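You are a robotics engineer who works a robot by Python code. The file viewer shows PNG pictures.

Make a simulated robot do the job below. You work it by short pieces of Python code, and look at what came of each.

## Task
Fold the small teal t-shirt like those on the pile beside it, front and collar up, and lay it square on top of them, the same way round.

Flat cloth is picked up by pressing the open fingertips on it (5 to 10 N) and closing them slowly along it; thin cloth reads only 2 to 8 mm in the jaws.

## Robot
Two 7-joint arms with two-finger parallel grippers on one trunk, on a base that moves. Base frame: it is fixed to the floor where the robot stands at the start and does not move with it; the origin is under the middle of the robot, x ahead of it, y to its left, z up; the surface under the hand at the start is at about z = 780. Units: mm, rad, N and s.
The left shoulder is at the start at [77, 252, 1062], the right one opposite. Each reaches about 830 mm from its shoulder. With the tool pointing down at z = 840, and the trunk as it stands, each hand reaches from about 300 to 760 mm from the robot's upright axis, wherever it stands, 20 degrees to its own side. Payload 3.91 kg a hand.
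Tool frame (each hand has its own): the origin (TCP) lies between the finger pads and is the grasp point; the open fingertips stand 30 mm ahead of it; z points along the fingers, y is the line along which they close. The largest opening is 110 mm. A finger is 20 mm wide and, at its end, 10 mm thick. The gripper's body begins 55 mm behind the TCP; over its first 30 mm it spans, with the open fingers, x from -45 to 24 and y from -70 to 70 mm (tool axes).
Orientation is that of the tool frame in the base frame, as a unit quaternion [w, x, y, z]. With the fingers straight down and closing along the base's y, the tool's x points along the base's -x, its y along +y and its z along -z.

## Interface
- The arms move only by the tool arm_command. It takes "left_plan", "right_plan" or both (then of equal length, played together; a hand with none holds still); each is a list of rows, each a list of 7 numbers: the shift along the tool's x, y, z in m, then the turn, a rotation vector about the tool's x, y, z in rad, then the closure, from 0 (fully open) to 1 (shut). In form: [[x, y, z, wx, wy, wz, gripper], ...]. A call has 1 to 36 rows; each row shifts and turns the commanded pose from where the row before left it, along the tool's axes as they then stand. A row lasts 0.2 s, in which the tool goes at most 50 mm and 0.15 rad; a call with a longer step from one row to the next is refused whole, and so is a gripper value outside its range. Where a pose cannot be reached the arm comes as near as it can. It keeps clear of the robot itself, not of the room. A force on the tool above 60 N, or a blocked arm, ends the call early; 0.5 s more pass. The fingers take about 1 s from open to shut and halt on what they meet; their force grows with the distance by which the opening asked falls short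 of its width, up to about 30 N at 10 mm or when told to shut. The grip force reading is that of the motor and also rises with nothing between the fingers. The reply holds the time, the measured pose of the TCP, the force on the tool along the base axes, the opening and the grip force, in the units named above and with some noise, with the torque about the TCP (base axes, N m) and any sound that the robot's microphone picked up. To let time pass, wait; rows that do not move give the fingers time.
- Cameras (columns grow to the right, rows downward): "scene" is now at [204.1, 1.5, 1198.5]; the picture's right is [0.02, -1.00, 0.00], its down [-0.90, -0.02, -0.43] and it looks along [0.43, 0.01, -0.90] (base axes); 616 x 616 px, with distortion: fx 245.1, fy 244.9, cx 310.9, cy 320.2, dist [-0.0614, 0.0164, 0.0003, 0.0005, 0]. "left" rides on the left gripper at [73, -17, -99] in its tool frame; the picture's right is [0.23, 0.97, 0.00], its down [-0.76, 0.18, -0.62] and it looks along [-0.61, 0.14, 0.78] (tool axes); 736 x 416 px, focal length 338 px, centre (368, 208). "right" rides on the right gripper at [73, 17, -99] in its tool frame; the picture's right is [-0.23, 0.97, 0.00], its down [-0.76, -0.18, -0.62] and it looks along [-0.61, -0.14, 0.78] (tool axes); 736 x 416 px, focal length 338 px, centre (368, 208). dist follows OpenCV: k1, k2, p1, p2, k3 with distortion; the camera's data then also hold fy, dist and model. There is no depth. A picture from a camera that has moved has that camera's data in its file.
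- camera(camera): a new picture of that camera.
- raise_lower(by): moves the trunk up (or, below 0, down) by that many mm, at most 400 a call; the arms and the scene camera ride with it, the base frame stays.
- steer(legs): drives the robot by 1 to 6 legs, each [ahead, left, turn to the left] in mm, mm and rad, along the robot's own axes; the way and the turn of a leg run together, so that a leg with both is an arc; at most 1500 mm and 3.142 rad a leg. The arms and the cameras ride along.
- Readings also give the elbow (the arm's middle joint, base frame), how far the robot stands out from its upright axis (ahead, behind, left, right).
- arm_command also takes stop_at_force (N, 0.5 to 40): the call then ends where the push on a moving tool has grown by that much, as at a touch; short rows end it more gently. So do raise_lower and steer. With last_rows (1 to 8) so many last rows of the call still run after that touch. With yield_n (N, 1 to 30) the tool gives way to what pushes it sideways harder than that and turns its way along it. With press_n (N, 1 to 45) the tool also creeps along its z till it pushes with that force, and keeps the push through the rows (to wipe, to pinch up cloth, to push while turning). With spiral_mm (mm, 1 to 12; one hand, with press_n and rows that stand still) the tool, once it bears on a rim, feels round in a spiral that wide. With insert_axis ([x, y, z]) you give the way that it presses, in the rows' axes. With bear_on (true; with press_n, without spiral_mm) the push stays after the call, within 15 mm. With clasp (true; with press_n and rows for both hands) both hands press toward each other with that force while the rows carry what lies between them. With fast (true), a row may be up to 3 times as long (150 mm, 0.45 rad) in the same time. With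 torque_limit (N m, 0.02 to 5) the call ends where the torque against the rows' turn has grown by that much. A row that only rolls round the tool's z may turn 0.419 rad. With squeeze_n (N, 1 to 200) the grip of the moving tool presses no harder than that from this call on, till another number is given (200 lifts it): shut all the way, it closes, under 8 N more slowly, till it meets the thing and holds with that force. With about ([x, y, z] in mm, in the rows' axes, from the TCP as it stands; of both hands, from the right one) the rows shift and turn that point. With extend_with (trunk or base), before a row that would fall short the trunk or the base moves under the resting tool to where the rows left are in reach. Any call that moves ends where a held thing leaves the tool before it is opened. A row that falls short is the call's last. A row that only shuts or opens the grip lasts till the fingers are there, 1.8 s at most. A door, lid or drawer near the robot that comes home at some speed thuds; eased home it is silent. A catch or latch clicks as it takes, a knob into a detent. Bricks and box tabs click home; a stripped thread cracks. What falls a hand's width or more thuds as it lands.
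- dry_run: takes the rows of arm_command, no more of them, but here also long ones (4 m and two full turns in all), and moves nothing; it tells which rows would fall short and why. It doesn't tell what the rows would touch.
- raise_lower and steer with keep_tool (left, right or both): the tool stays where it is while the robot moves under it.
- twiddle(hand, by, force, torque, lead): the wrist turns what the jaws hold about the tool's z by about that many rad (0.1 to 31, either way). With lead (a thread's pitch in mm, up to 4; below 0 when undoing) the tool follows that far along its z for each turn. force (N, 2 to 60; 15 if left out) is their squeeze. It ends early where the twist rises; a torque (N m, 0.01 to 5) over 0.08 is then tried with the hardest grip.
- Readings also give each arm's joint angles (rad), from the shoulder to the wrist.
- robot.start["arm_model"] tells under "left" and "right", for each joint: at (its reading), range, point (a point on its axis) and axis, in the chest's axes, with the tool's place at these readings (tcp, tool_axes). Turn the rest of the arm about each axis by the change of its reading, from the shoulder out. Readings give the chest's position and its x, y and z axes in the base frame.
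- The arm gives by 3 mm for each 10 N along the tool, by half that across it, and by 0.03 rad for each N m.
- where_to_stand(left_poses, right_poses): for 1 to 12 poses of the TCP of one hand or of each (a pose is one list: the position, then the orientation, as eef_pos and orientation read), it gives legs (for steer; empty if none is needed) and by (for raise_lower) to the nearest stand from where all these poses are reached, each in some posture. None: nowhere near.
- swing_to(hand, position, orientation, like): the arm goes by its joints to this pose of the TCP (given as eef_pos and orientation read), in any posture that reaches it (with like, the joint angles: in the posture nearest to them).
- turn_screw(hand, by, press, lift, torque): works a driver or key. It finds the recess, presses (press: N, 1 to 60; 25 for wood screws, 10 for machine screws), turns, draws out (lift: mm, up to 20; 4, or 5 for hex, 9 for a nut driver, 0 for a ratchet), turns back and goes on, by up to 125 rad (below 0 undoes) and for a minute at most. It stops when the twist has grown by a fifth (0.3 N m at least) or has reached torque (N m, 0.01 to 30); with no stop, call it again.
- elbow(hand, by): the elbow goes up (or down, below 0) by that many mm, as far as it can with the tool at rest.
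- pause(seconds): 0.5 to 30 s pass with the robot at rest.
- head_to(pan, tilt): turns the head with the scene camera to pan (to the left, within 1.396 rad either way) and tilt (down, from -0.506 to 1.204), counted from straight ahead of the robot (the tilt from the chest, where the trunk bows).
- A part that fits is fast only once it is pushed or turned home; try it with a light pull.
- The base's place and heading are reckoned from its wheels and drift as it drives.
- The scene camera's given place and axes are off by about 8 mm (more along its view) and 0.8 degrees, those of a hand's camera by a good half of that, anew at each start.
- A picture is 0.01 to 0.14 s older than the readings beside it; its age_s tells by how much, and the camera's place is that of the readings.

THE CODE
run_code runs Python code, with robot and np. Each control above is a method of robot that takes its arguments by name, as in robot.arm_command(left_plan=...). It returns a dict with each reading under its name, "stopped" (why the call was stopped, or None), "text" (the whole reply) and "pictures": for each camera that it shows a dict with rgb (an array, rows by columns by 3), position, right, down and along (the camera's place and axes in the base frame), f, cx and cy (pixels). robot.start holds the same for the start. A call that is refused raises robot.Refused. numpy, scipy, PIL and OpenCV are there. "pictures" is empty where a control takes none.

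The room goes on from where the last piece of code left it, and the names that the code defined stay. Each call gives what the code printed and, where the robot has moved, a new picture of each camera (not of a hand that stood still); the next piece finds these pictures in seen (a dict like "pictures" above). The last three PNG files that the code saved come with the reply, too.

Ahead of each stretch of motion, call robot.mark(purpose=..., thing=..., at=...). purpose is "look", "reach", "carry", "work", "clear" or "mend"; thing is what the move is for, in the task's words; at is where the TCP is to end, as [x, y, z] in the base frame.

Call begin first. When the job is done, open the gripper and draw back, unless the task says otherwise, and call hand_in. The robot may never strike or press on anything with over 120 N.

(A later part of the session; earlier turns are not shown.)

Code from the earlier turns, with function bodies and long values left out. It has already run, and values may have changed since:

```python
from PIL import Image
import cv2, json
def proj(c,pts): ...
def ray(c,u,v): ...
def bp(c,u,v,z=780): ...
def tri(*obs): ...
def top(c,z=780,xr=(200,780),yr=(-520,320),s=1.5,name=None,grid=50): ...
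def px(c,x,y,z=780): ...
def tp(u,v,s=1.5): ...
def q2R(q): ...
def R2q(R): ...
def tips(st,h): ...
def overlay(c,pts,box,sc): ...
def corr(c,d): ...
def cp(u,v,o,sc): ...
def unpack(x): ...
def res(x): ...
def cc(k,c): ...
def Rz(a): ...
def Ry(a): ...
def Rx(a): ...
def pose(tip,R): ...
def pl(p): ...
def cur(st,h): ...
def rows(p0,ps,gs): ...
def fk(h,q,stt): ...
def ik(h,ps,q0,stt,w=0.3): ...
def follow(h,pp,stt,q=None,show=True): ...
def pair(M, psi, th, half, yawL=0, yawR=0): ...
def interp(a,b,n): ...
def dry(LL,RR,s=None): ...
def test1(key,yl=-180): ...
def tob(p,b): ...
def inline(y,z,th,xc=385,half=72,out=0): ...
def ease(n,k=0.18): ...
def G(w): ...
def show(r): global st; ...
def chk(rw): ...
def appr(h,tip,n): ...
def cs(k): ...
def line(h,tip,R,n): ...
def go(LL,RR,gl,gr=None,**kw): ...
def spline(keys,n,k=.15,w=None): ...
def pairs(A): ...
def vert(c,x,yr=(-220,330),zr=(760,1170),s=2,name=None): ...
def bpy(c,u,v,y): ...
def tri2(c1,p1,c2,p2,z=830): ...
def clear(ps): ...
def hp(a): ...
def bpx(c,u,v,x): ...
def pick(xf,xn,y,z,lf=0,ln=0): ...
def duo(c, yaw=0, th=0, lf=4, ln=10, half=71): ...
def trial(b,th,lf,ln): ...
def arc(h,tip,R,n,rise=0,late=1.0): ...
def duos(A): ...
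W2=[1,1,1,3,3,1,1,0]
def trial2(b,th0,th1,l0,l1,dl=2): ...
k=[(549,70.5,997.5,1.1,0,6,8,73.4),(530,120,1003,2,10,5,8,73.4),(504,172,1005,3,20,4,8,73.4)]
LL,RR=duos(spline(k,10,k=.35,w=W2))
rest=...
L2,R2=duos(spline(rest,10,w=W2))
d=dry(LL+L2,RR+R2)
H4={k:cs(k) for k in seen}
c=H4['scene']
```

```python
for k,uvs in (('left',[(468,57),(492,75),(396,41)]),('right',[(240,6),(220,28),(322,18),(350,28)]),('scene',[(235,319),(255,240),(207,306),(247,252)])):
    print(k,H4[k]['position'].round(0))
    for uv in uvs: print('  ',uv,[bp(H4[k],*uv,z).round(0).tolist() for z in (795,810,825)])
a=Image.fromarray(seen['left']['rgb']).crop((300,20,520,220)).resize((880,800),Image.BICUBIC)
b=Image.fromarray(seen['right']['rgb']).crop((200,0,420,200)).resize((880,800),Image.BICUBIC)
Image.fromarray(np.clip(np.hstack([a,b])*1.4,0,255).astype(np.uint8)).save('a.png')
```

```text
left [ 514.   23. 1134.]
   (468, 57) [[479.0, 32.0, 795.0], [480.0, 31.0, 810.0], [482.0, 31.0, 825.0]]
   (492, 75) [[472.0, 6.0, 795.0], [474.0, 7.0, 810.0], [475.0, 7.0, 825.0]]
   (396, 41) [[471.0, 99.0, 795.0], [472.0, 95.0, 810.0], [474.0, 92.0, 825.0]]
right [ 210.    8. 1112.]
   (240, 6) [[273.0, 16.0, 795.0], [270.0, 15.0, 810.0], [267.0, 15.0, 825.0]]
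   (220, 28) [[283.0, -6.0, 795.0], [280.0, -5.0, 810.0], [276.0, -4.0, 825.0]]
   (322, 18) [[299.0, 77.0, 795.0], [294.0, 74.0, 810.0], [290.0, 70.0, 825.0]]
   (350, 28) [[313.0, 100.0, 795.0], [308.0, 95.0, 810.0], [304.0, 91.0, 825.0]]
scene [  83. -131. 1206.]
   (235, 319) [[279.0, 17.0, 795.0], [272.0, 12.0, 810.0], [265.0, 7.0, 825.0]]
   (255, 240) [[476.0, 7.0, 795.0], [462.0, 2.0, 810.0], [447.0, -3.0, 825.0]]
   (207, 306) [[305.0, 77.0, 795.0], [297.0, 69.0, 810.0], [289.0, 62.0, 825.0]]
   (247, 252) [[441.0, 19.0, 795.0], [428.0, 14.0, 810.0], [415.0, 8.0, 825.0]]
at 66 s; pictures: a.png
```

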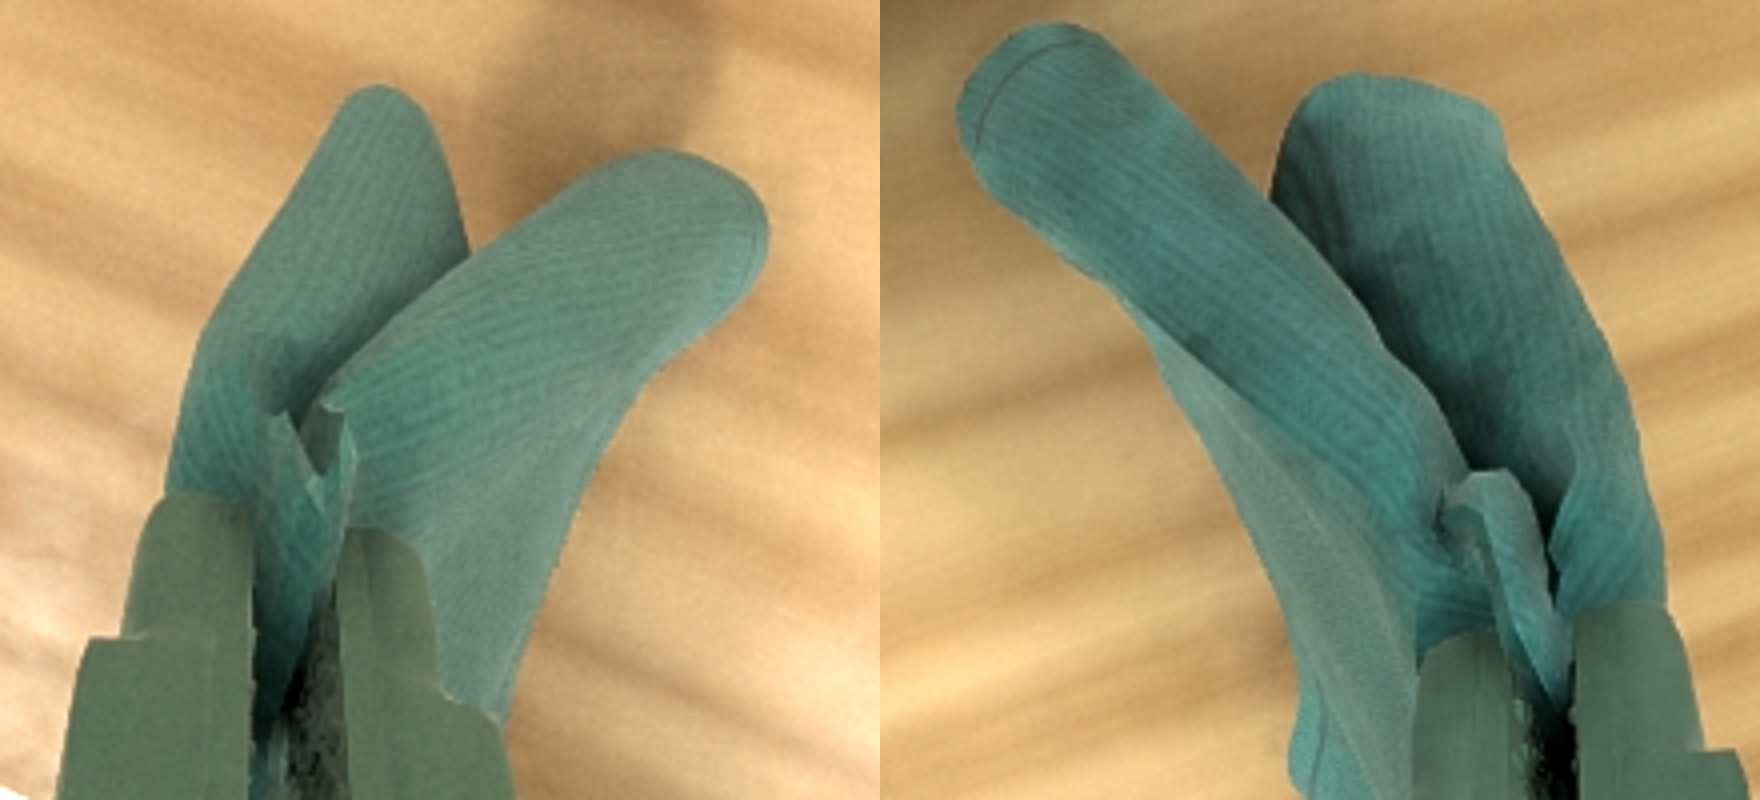

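```python
c0=[(376.5,40.5,1004.6,3,20,4,8,73.3),(377.5,40.5,1020,3,20,4,8,73.3)]
LL,RR=duos(spline(c0,3,k=.4));r=go(LL,RR,1.0)
r=robot.steer(legs=[[0,-268,0]]);show(r);print(r['text'][-330:])
```

```text
stopped None t 67.9
left tip [ 450.2   44.1 1022.4] z [ 0.05  0.34 -0.94] x [1.   0.03 0.07] F [-1.4, 0.1, -1.5] w 6.3 g 18.9 q [2.621, 0.337, -1.826, 1.344, 1.778, -1.848, -2.187]
right tip [ 304.4   36.2 1017.3] z [ 0.12  0.34 -0.93] x [-0.99 -0.01 -0.13] F [0.4, -0.3, 0.0] w 4.9 g 29.7 q [2.33, -0.058, -1.29, 1.539, -1.525, 1.499, -1.534]
stopped None t 71.3
left tip [ 447.7 -223.9 1021.8] z [ 0.05  0.34 -0.94] x [1.   0.03 0.07] F [-1.4, 0.2, -1.4] w 6.3 g 19.2 q [2.621, 0.337, -1.827, 1.344, 1.778, -1.848, -2.187]
right tip [ 302.  -232.3 1017. ] z [ 0.12  0.34 -0.93] x [-0.99 -0.01 -0.13] F [0.2, -0.1, 0.0] w 4.9 g 29.7 q [2.33, -0.059, -1.29, 1.538, -1.525, 1.499, -1.536]
]
right_elbow: [272.2, -604.0, 1134.0]
trunk travel left (down, up): [-325.0, 190.0]
robot x, y, heading: [-128.7, -407.6, 0.011]
stands out: [670.0, 310.0, 410.0, 310.0]
chest position: [-68.7, -402.5, 1072.5]
chest axes: [[0.8455, 0.0053, -0.534], [-0.0065, 1.0, -0.0003], [0.534, 0.0037, 0.8455]]
head pan, tilt: [0.023, 1.131]
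at 72 s; pictures: scene, right, left
```

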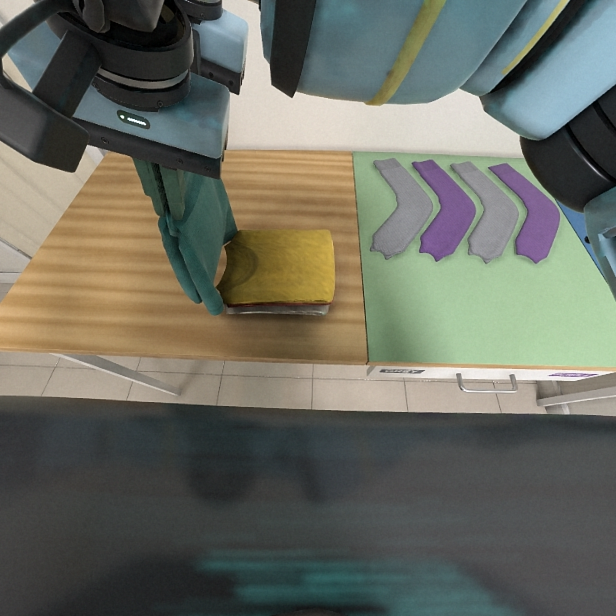

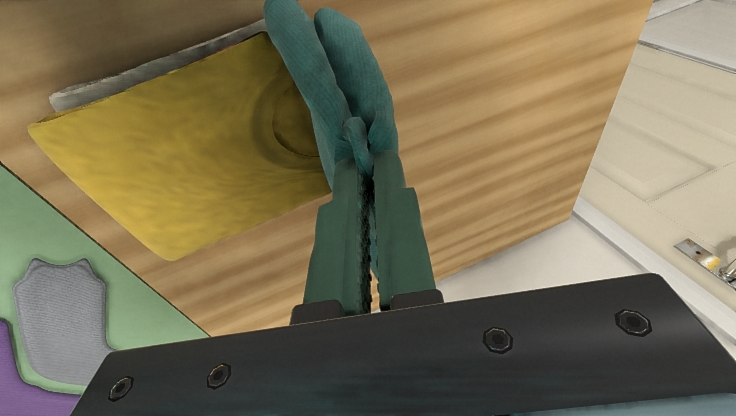

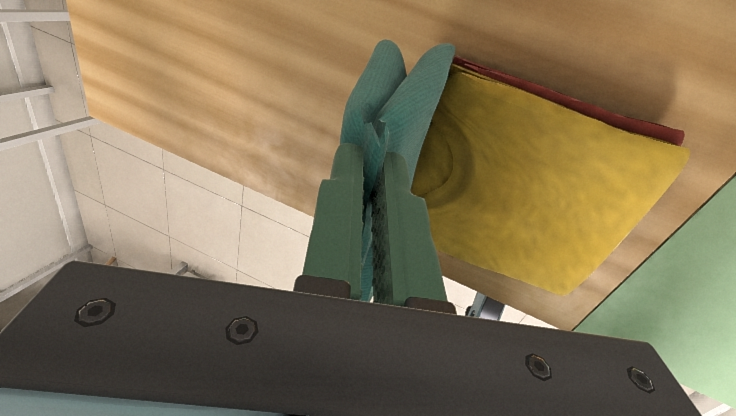

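```python
H5={k:cs(k) for k in seen}
o=[top(H5[k],z=832,xr=(240,520),yr=(-480,-150),s=2) for k in ('scene','right','left')]
Image.fromarray(np.vstack([np.hstack(o[:2]),np.hstack([o[2],o[2]*0])])).save('a.png')
print('near fold corner',tri((H5['right'],28,127),(H5['left'],566,296),(H5['scene'],333,302)))
print('far fold corner',tri((H5['right'],170,262),(H5['left'],690,151),(H5['scene'],330,230)))
print('hem near',tri((H5['scene'],216,314),(H5['right'],282,-3)),'hem far',[bp(H5['left'],445,43,z).round(0) for z in (810,825)])
```

```text
near fold corner (array([ 301.119, -431.589,  828.253]), [2.3, 1.2, 1.4])
far fold corner (array([ 473.127, -426.082,  830.747]), [0.6, 0.8, 0.8])
hem near (array([ 274.151, -221.968,  815.063]), [1.7, 1.7]) hem far [array([ 482., -213.,  810.]), array([ 484., -215.,  825.])]
at 72 s; pictures: a.png
```

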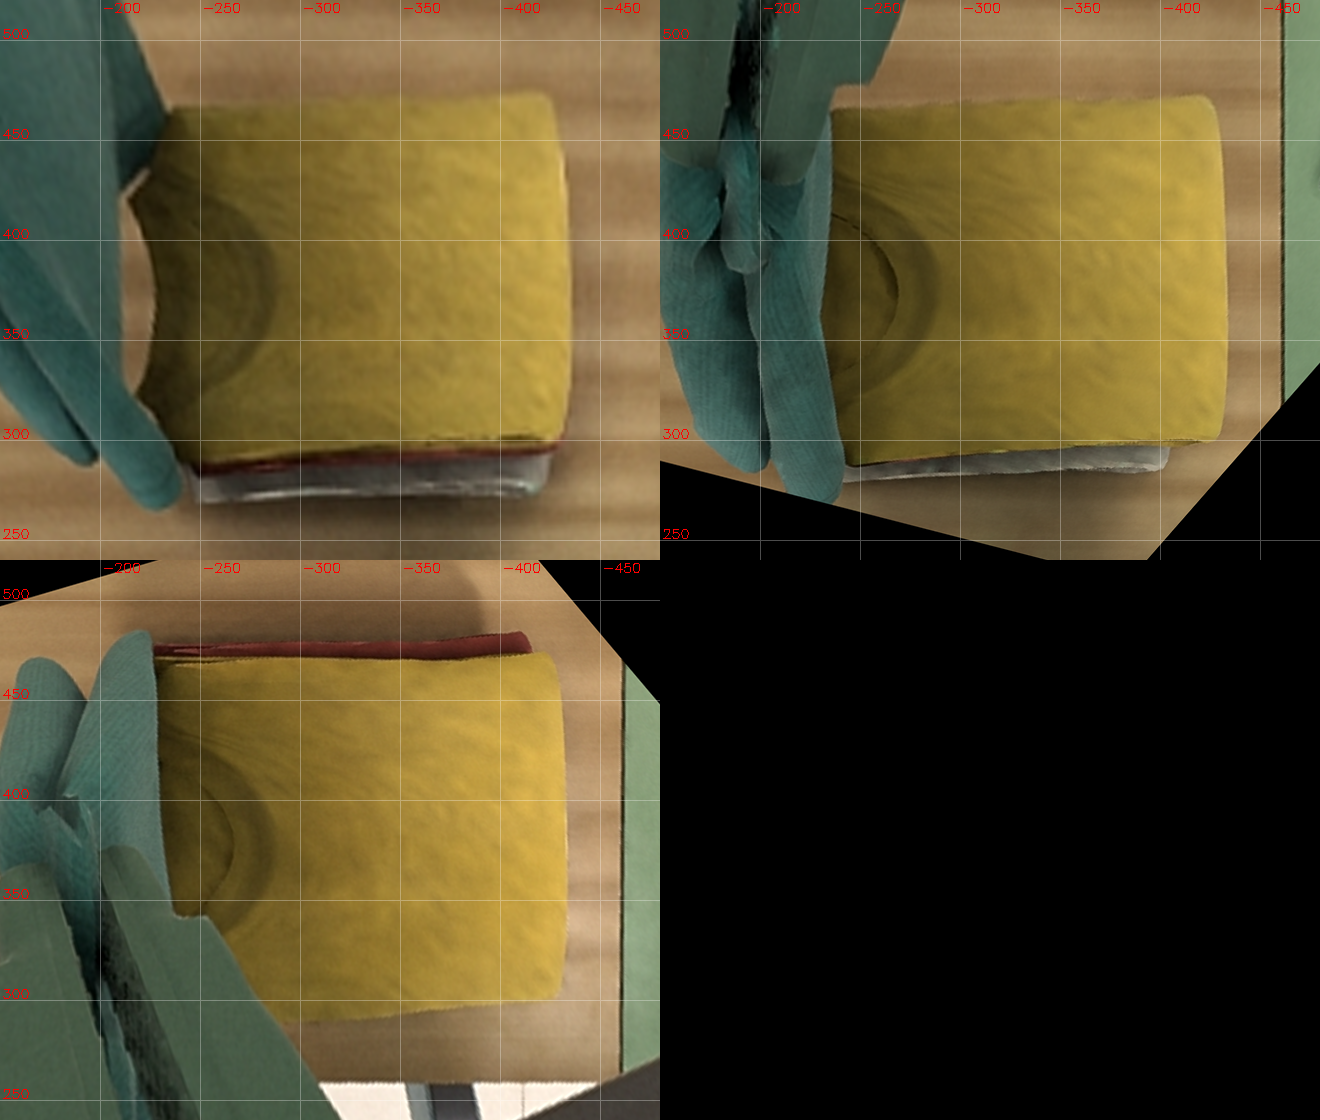

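```python
def layk(th1,l1):
    K=[]
    for dy,h in [(0,187.5),(45,176),(90,149),(130,110),(165,63),(183,31),(188,14)]:
        s=dy/188
        K.append((375+10*s,-228-dy,832+h,3.2-.7*s,20+(th1-20)*s**2,4+(l1-4)*s**2,8+(l1+3-8)*s**2,73.1))
    return K
for th1,l1 in [(20,4),(20,8),(25,8),(25,11),(30,11),(30,15),(35,18)]:
    K=layk(th1,l1);print(th1,l1,dry(*duos(spline(K,16,w=W2)))[:160])
```

```text
20 4 every row is in reach
20 8 every row is in reach
25 8 every row is in reach
25 11 every row is in reach
30 11 left hand would fall short: row 14 (row 14: the arm would meet the robot's body; short by 10.0 mm and 0.017 rad; the last pose is in reach with the trunk moved 
30 15 every row is in reach
35 18 left hand would fall short: row 14 (row 14: the arm would meet the robot's body; short by 10.0 mm and 0.017 rad; the last pose is in reach with the trunk moved
at 72 s; pictures: scene
```

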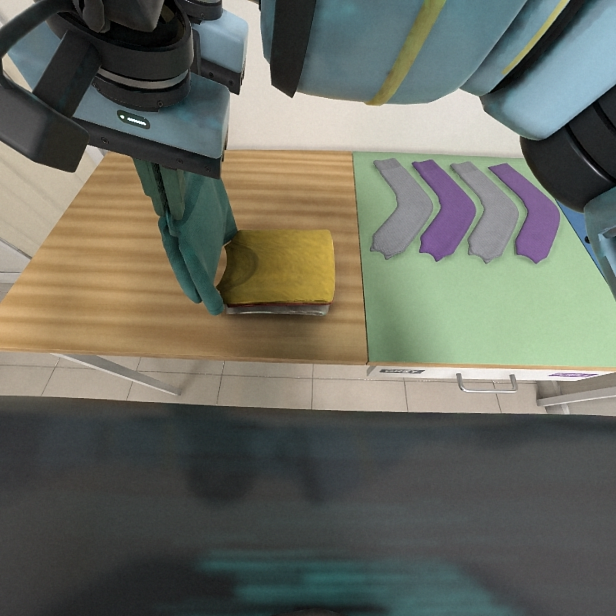

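```python
K=layk(25,8)
LL,RR=duos(spline(K[:5],13,k=.25,w=W2))
robot.mark(purpose='carry',thing='small teal t-shirt, lay it on the pile',at=[455,-425,876])
r=go(LL,RR,1.0)
```

```text
stopped None t 74.9
left tip [ 456.4 -390.7  898. ] z [ 0.1   0.4  -0.91] x [ 0.99 -0.01  0.11] F [-1.3, 0.1, -1.1] w 6.6 g 19.0 q [2.391, -0.141, -1.894, 1.016, 1.689, -1.73, -2.049]
right tip [ 311.  -397.2  892.4] z [ 0.16  0.41 -0.9 ] x [-0.99  0.02 -0.16] F [-0.3, 0.1, 0.2] w 4.9 g 29.6 q [2.032, 0.51, -1.367, 2.11, -1.742, 1.332, -1.55]
at 75 s; pictures: scene, right, left
```

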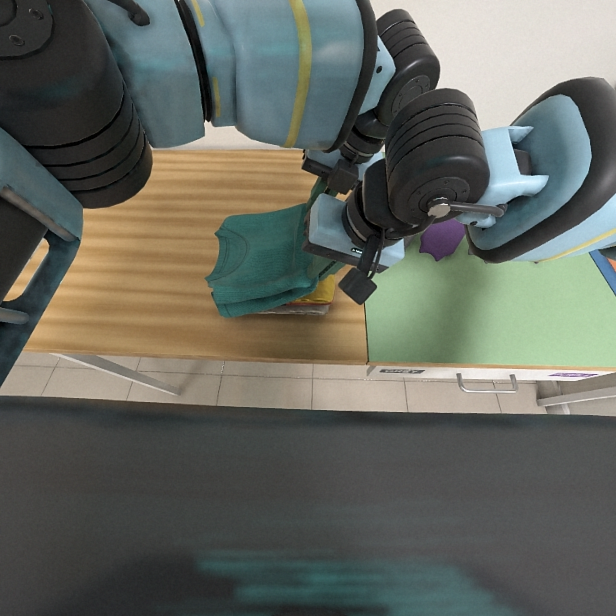

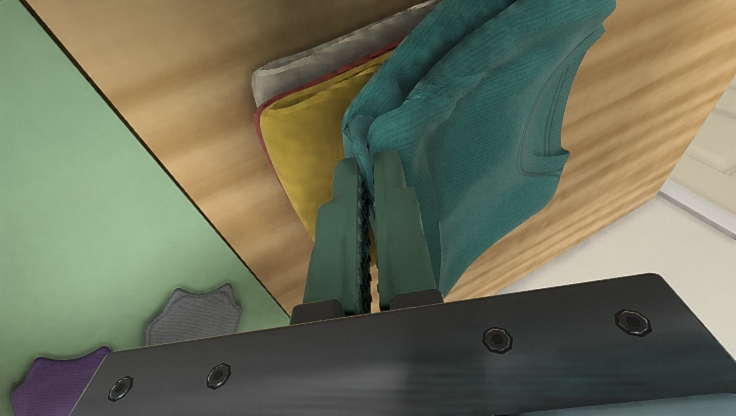

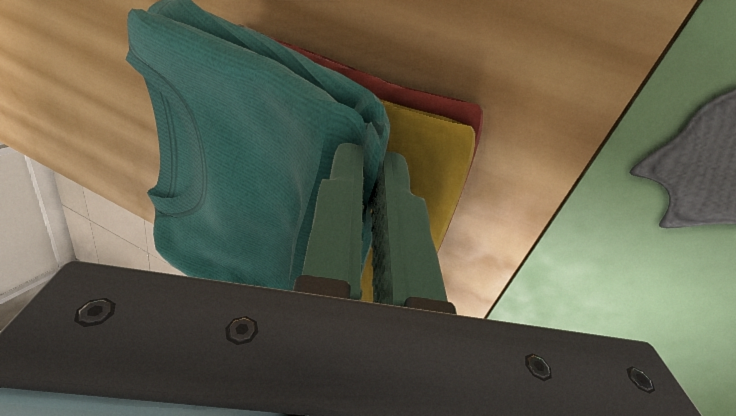

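```python
H6={k:cs(k) for k in seen}
o=[top(H6[k],z=848,xr=(230,530),yr=(-480,-150),s=2) for k in ('scene','right','left')]
z=np.array(Image.fromarray(seen['scene']['rgb']).crop((195,195,360,345)).resize((660,600),Image.BICUBIC))
Image.fromarray(np.vstack([np.hstack(o[:2]),np.hstack([o[2],z])])).save('a.png')
print('far neck tip',tri((H6['scene'],215,234),(H6['left'],126,59),(H6['right'],569,152)))
print('near neck tip',tri((H6['scene'],205,279),(H6['left'],147,193),(H6['right'],605,28)))
```

```text
far neck tip (array([ 437.307, -194.956,  848.765]), [2.8, 4.6, 2.1])
near neck tip (array([ 330.225, -198.897,  845.985]), [3.1, 3.5, 1.3])
at 75 s; pictures: a.png
```

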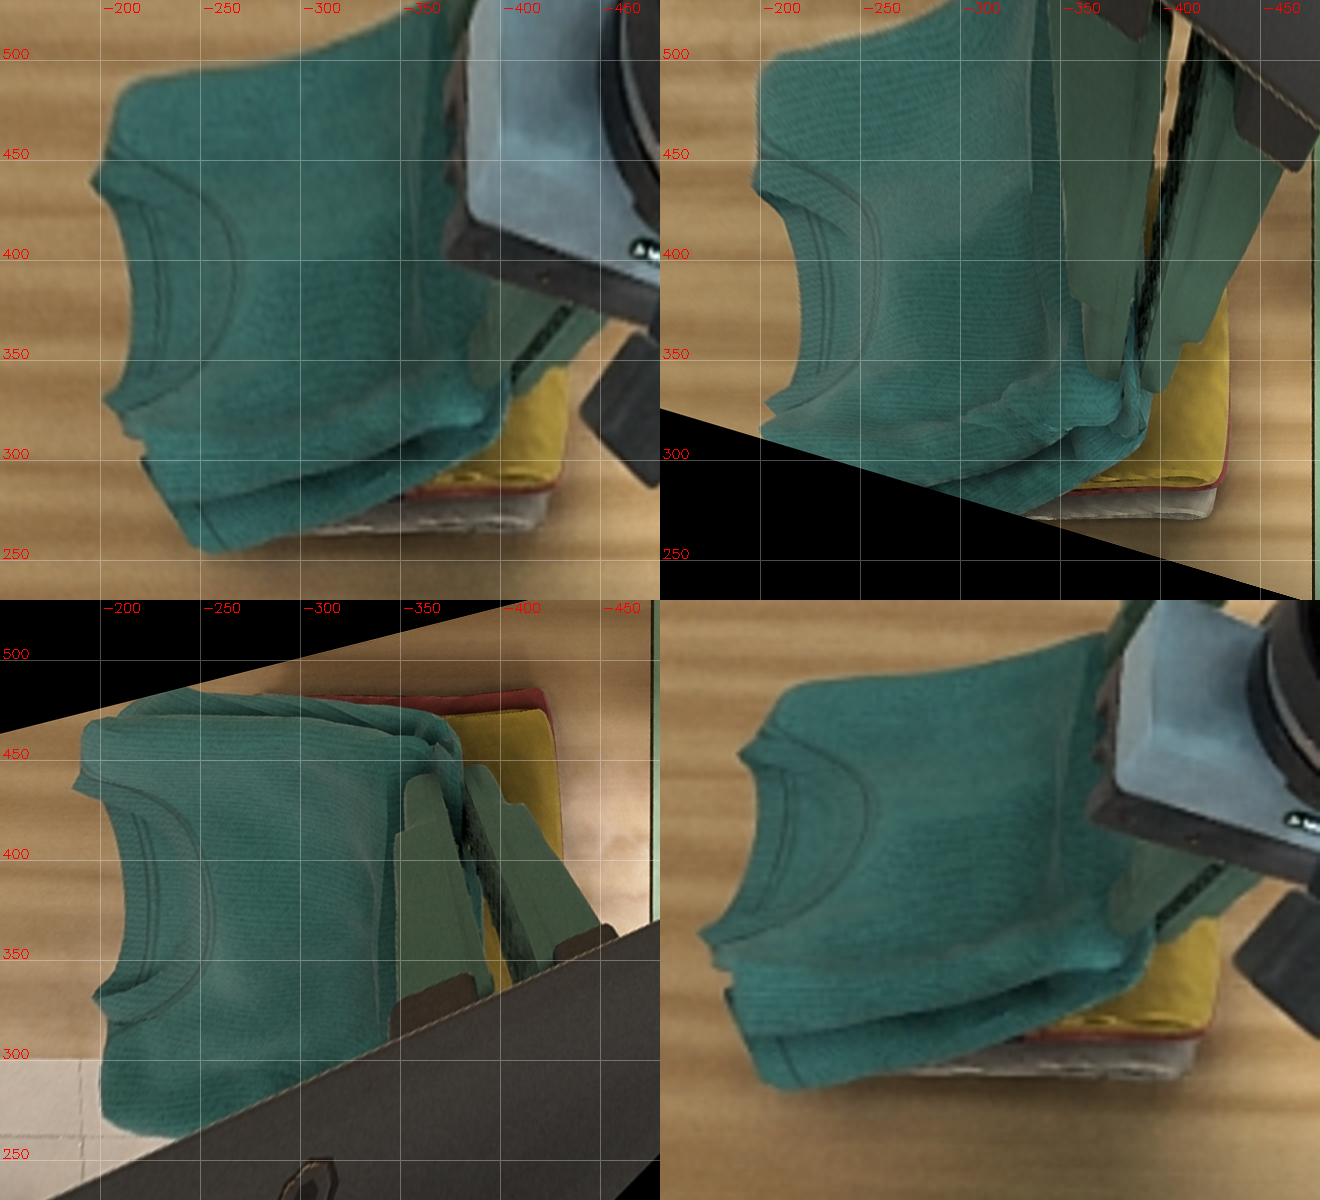

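```python
K2=[K[4],(384.5,-411,868,2.5,24.5,8.5,11.5,73.1),(385,-421,849,2.5,25,9.5,12.5,73.1)]
LL,RR=duos(spline(K2,6,k=.3,w=W2));d=dry(LL,RR);print(d)
if d.startswith('every'): r=go(LL,RR,1.0)
H7={k:cs(k) for k in seen}
```

```text
every row is in reach
stopped None t 76.8
left tip [ 457.8 -416.3  854. ] z [ 0.15  0.43 -0.89] x [ 0.99 -0.03  0.15] F [-0.6, 1.5, 5.1] w 7.0 g 20.2 q [2.269, -0.236, -1.876, 0.916, 1.548, -1.724, -2.032]
right tip [ 311.8 -423.   849.7] z [ 0.21  0.43 -0.88] x [-0.98  0.05 -0.2 ] F [0.5, 1.6, 6.6] w 5.2 g 30.4 q [1.941, 0.625, -1.429, 2.194, -1.895, 1.232, -1.553]
at 77 s; pictures: scene, right, left
```

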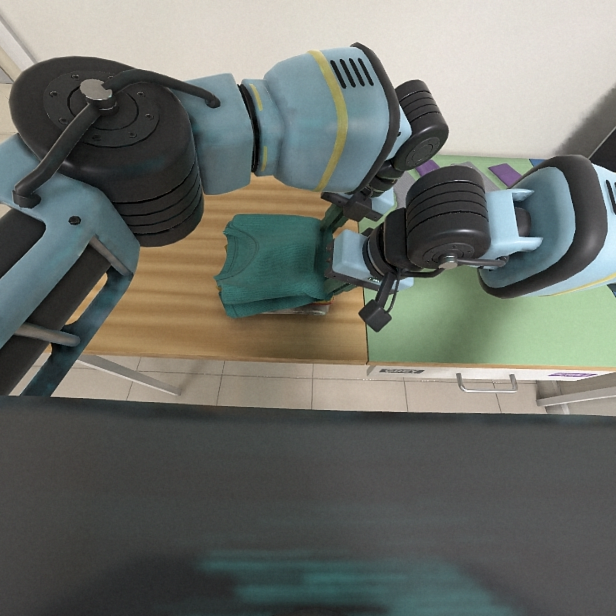

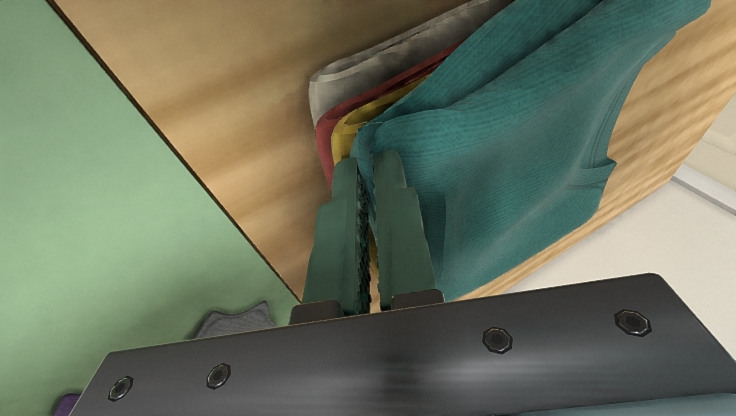

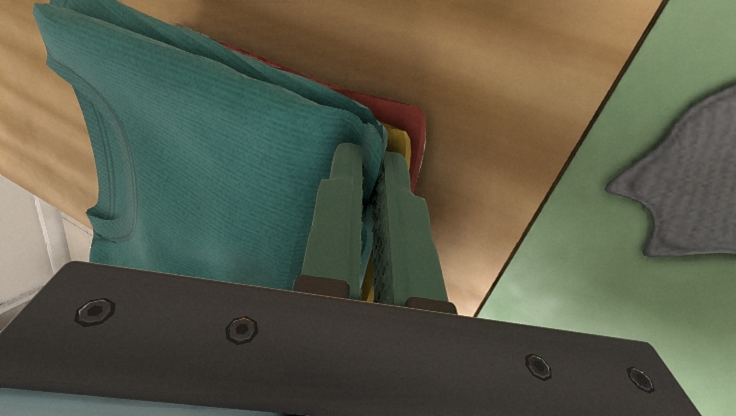

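```python
o=[top(H7[k],z=848,xr=(230,530),yr=(-480,-150),s=2) for k in ('scene','right','left')]
z=np.array(Image.fromarray(seen['scene']['rgb']).crop((195,195,360,345)).resize((660,600),Image.BICUBIC))
Image.fromarray(np.vstack([np.hstack(o[:2]),np.hstack([o[2],z])])).save('a.png')
print('far neck tip',tri((H7['scene'],223,233),(H7['left'],46,62),(H7['right'],617,163)))
print('near neck tip',tri((H7['scene'],214,277),(H7['left'],86,212),(H7['right'],678,32)))
a=Image.fromarray(seen['right']['rgb']).crop((290,0,590,200)).resize((1200,800),Image.BICUBIC);a.save('b.png')
```

```text
far neck tip (array([ 425.216, -205.341,  885.717]), [26.3, 22.4, 10.1])
near neck tip (array([ 322.986, -210.547,  885.786]), [25.9, 21.5, 9.3])
at 77 s; pictures: a.png, b.png
```

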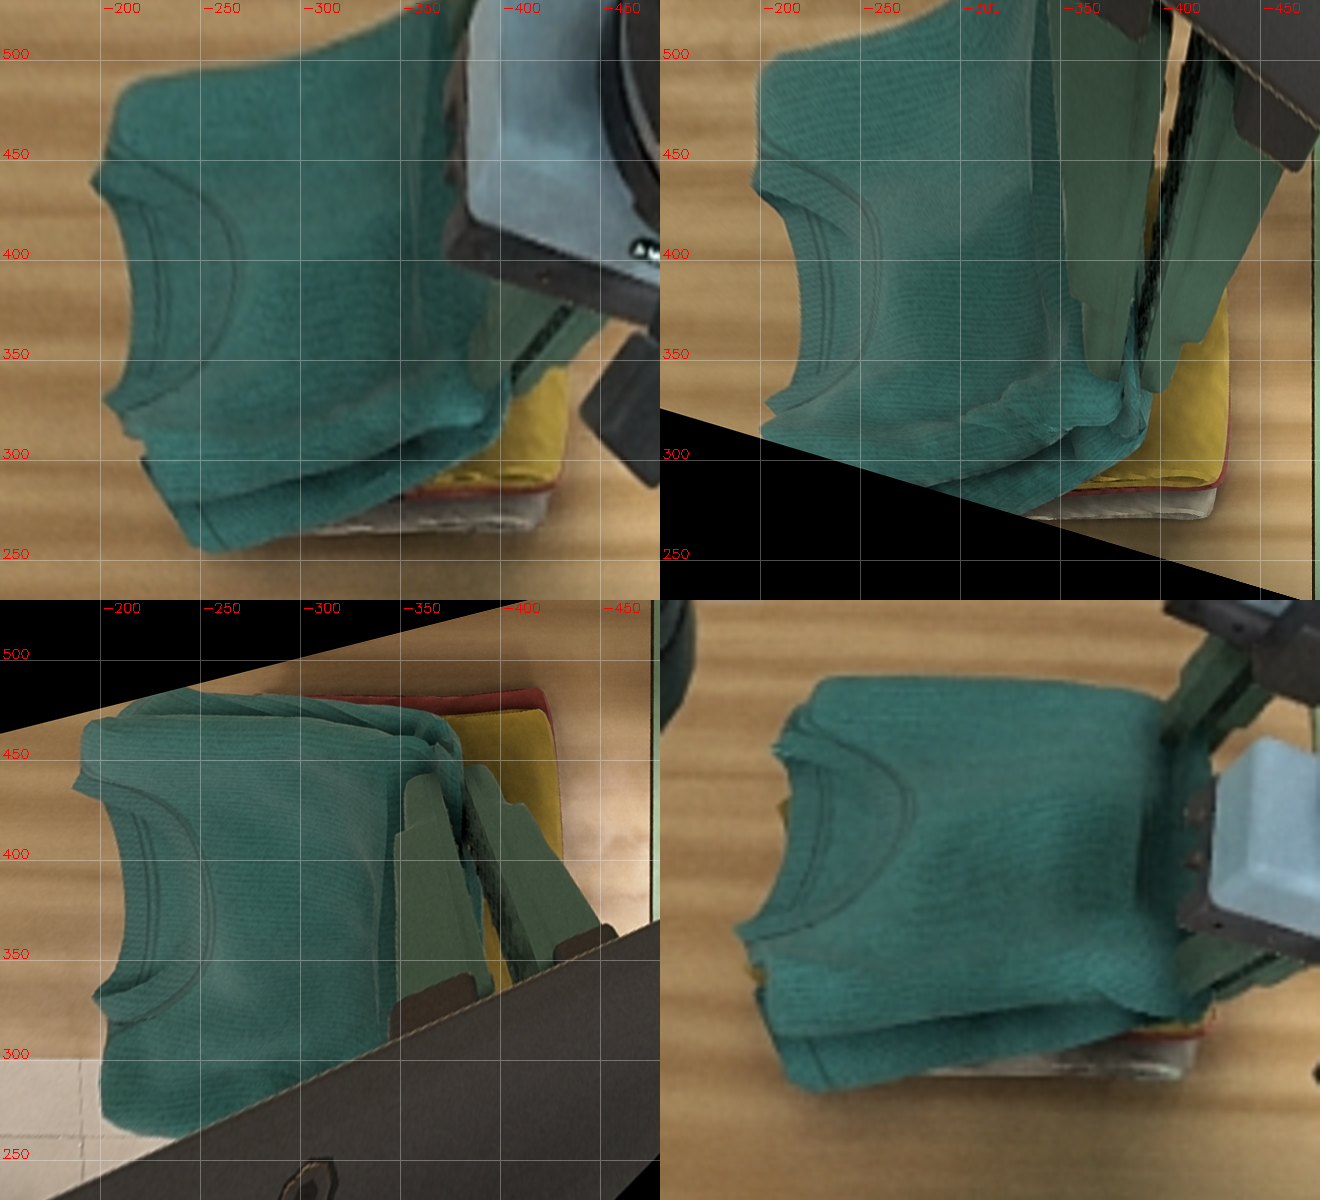

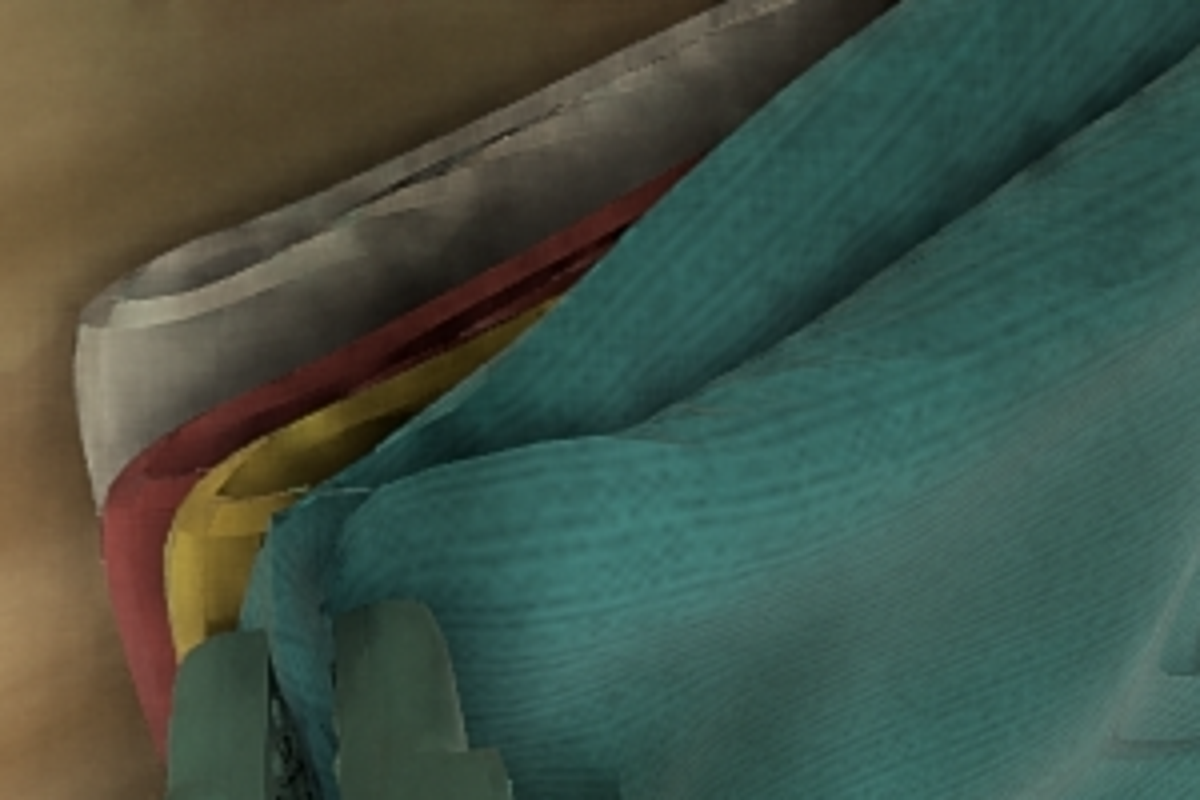

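```python
H7={k:cs(k) for k in seen}
o=[top(H7[k],z=850,xr=(230,530),yr=(-480,-150),s=2) for k in ('scene','right','left')]
z=top(H7['scene'],z=835,xr=(230,530),yr=(-480,-150),s=2)
Image.fromarray(np.vstack([np.hstack(o[:2]),np.hstack([o[2],z])])).save('a.png')
print('far neck tip',tri((H7['scene'],223,233),(H7['left'],46,62),(H7['right'],617,163)))
print('near neck tip',tri((H7['scene'],214,277),(H7['left'],86,212),(H7['right'],678,32)))
```

```text
far neck tip (array([ 438.223, -211.662,  853.148]), [3.6, 4.8, 1.4])
near neck tip (array([ 333.059, -214.813,  848.35 ]), [3.2, 3.2, 2.1])
at 77 s; pictures: a.png
```

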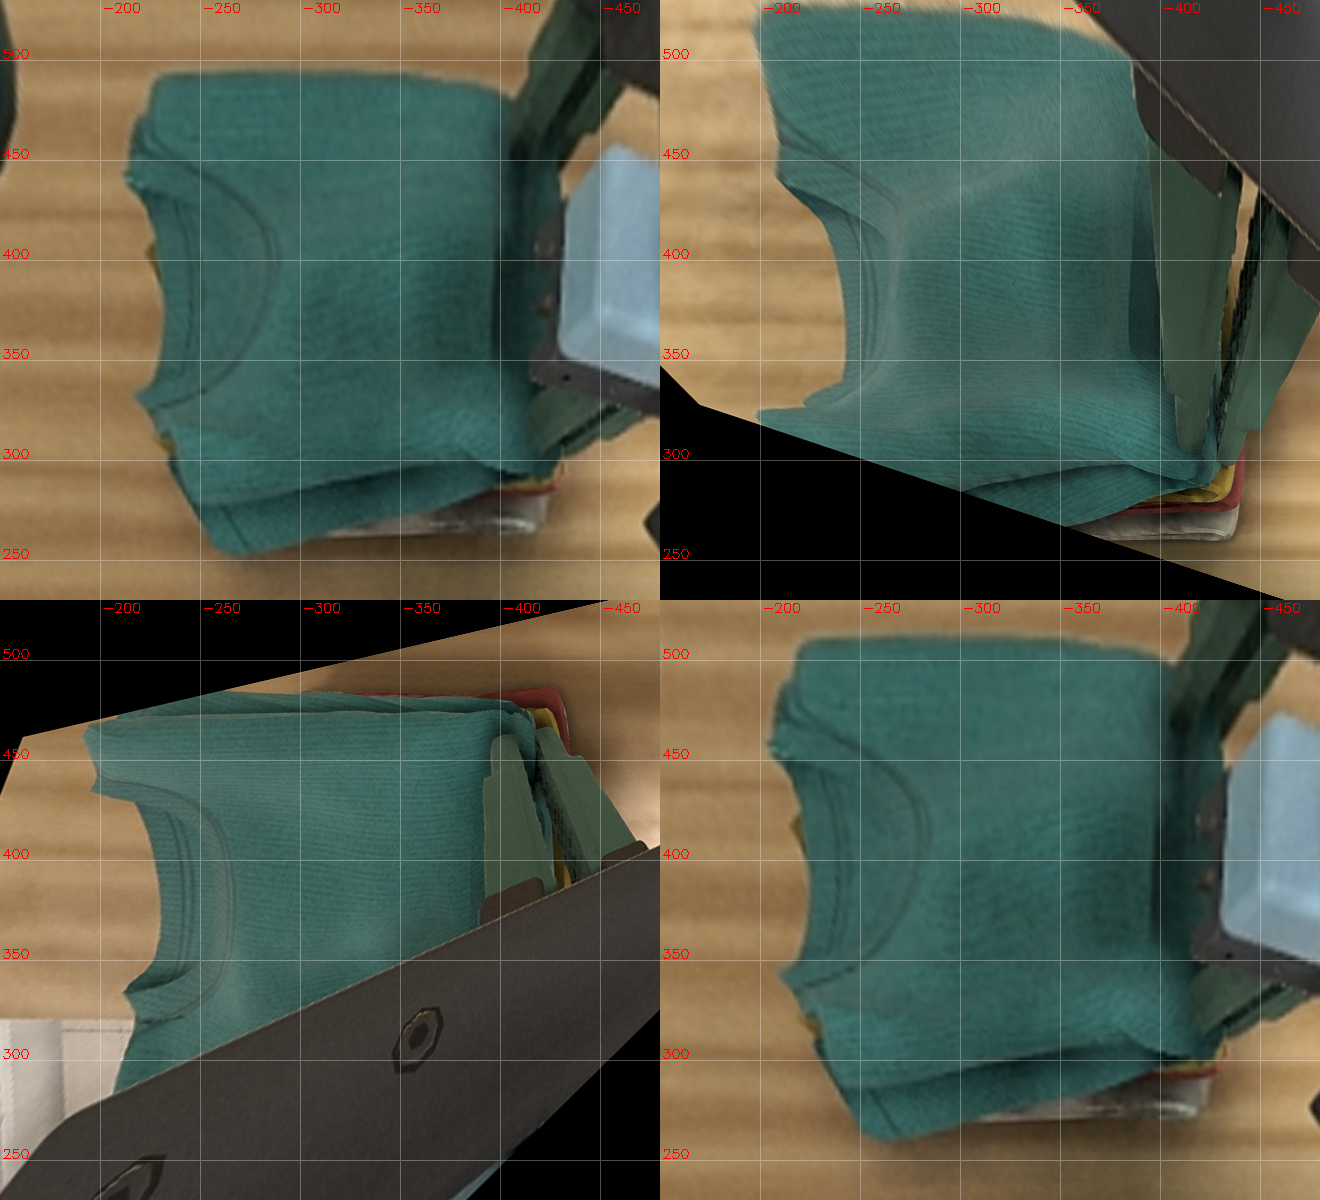

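```python
k=[(385,-420,856,2.5,25,9.5,12.5,73.1),(385,-420,856,2.5,25,9.5,12.5,73.1),(385,-426,860,2.5,24,10,13,73.1),(385,-434,868,2.5,22,10,13,73.1),(385,-440,881,2.5,19,10,13,73.1),(385,-443,898,2.5,15,9,12,73.5),(385,-441,918,2.5,11,8,11,75),(385,-437,935,2.5,7,7,10,77)]
gs=[1,G(22),G(22),G(22),G(22),G(22),G(22),G(22)]
LL,RR=duos(np.array(k));d=dry(LL,RR);print(d)
if d.startswith('every'):
    robot.mark(purpose='clear',thing='small teal t-shirt, on the pile',at=[458,-437,967])
    r=go(LL,RR,gs)
```

```text
every row is in reach
stopped None t 83.7
left tip [ 462.1 -434.2  934.8] z [ 0.12  0.12 -0.99] x [0.99 0.03 0.12] F [-0.8, 0.7, -1.6] w 22.0 g 0.0 q [2.354, -0.066, -1.635, 1.035, 1.641, -1.663, -2.023]
right tip [ 308.3 -440.4  929.6] z [ 0.17  0.11 -0.98] x [-0.99 -0.02 -0.17] F [-0.2, 0.2, 0.4] w 22.0 g 0.0 q [2.213, 0.442, -1.386, 2.054, -1.58, 1.625, -1.55]
at 84 s; pictures: scene, right, left
```

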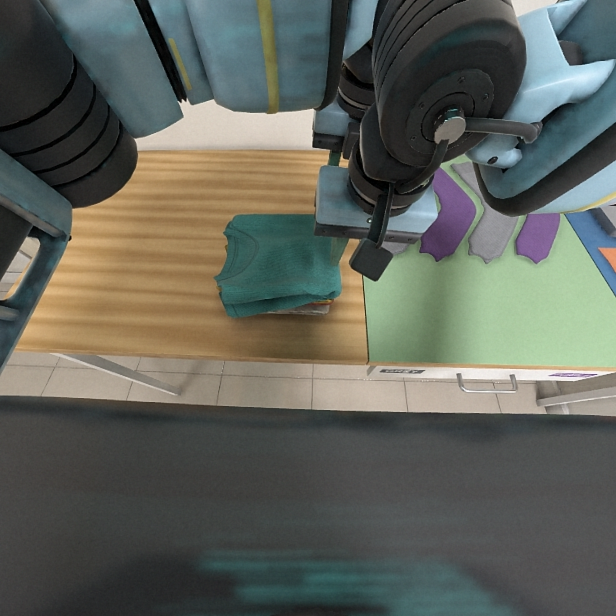

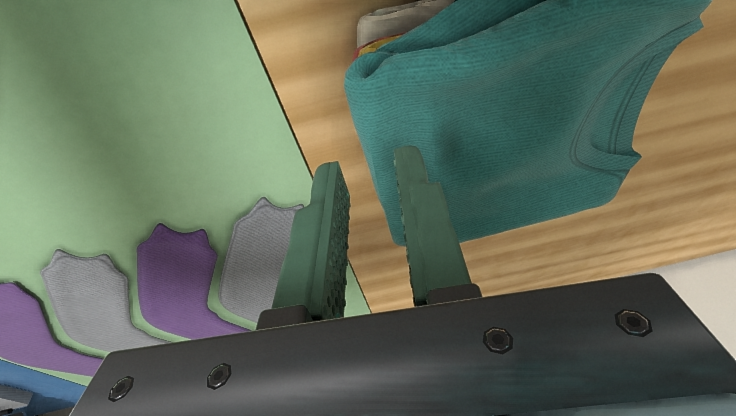

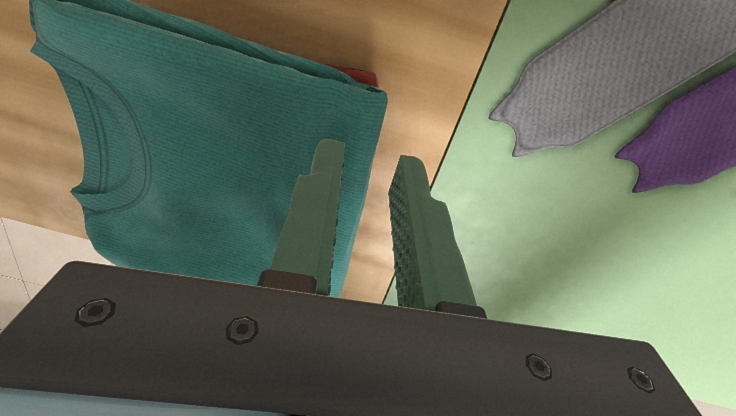

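```python
H8={k:cs(k) for k in seen}
def outl(im,xr,yr,s):
    Y=np.array([(288,-240),(301,-432),(473,-426),(469,-232),(424,-207),(324,-210),(288,-240)],float)
    p=np.stack([(yr[1]-Y[:,1])*s,(xr[1]-Y[:,0])*s],1).astype(np.int32);cv2.polylines(im,[p],False,(255,220,0),1);return im
xr=(230,530);yr=(-480,-150)
o=[outl(top(H8[k],z=855,xr=xr,yr=yr,s=2),xr,yr,2) for k in ('scene','right','left')]
z=np.array(Image.fromarray(seen['scene']['rgb']).crop((195,195,360,345)).resize((660,600),Image.BICUBIC))
Image.fromarray(np.vstack([np.hstack(o[:2]),np.hstack([o[2],z])])).save('a.png')
Image.fromarray(seen['scene']['rgb']).crop((205,255,350,330)).resize((1305,675),Image.BICUBIC).save('b.png')
print('far neck tip',tri((H8['scene'],223,233),(H8['left'],31,52),(H8['right'],642,156)))
print('near neck tip',tri((H8['scene'],214,277),(H8['left'],71,191),(H8['right'],703,25)))
print('near fold',tri((H8['scene'],340,296),(H8['right'],347,72)),'far fold',tri((H8['left'],386,93),(H8['right'],399,246)))
print('far shoulder',tri((H8['scene'],236,215),(H8['right'],612,201)),'near shoulder',tri((H8['scene'],223,303),(H8['left'],110,262)))
```

```text
far neck tip (array([ 437.7  , -213.173,  850.965]), [1.4, 1.6, 0.3])
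near neck tip (array([ 333.554, -216.092,  846.192]), [1.8, 1.2, 1.6])
near fold (array([ 294.371, -440.732,  861.68 ]), [1.6, 1.6]) far fold (array([ 477.424, -431.569,  853.941]), [0.6, 0.6])
far shoulder (array([ 467.572, -239.649,  868.194]), [0.4, 0.4]) near shoulder (array([ 277.051, -247.351,  854.842]), [1.5, 1.5])
at 84 s; pictures: a.png, b.png
```

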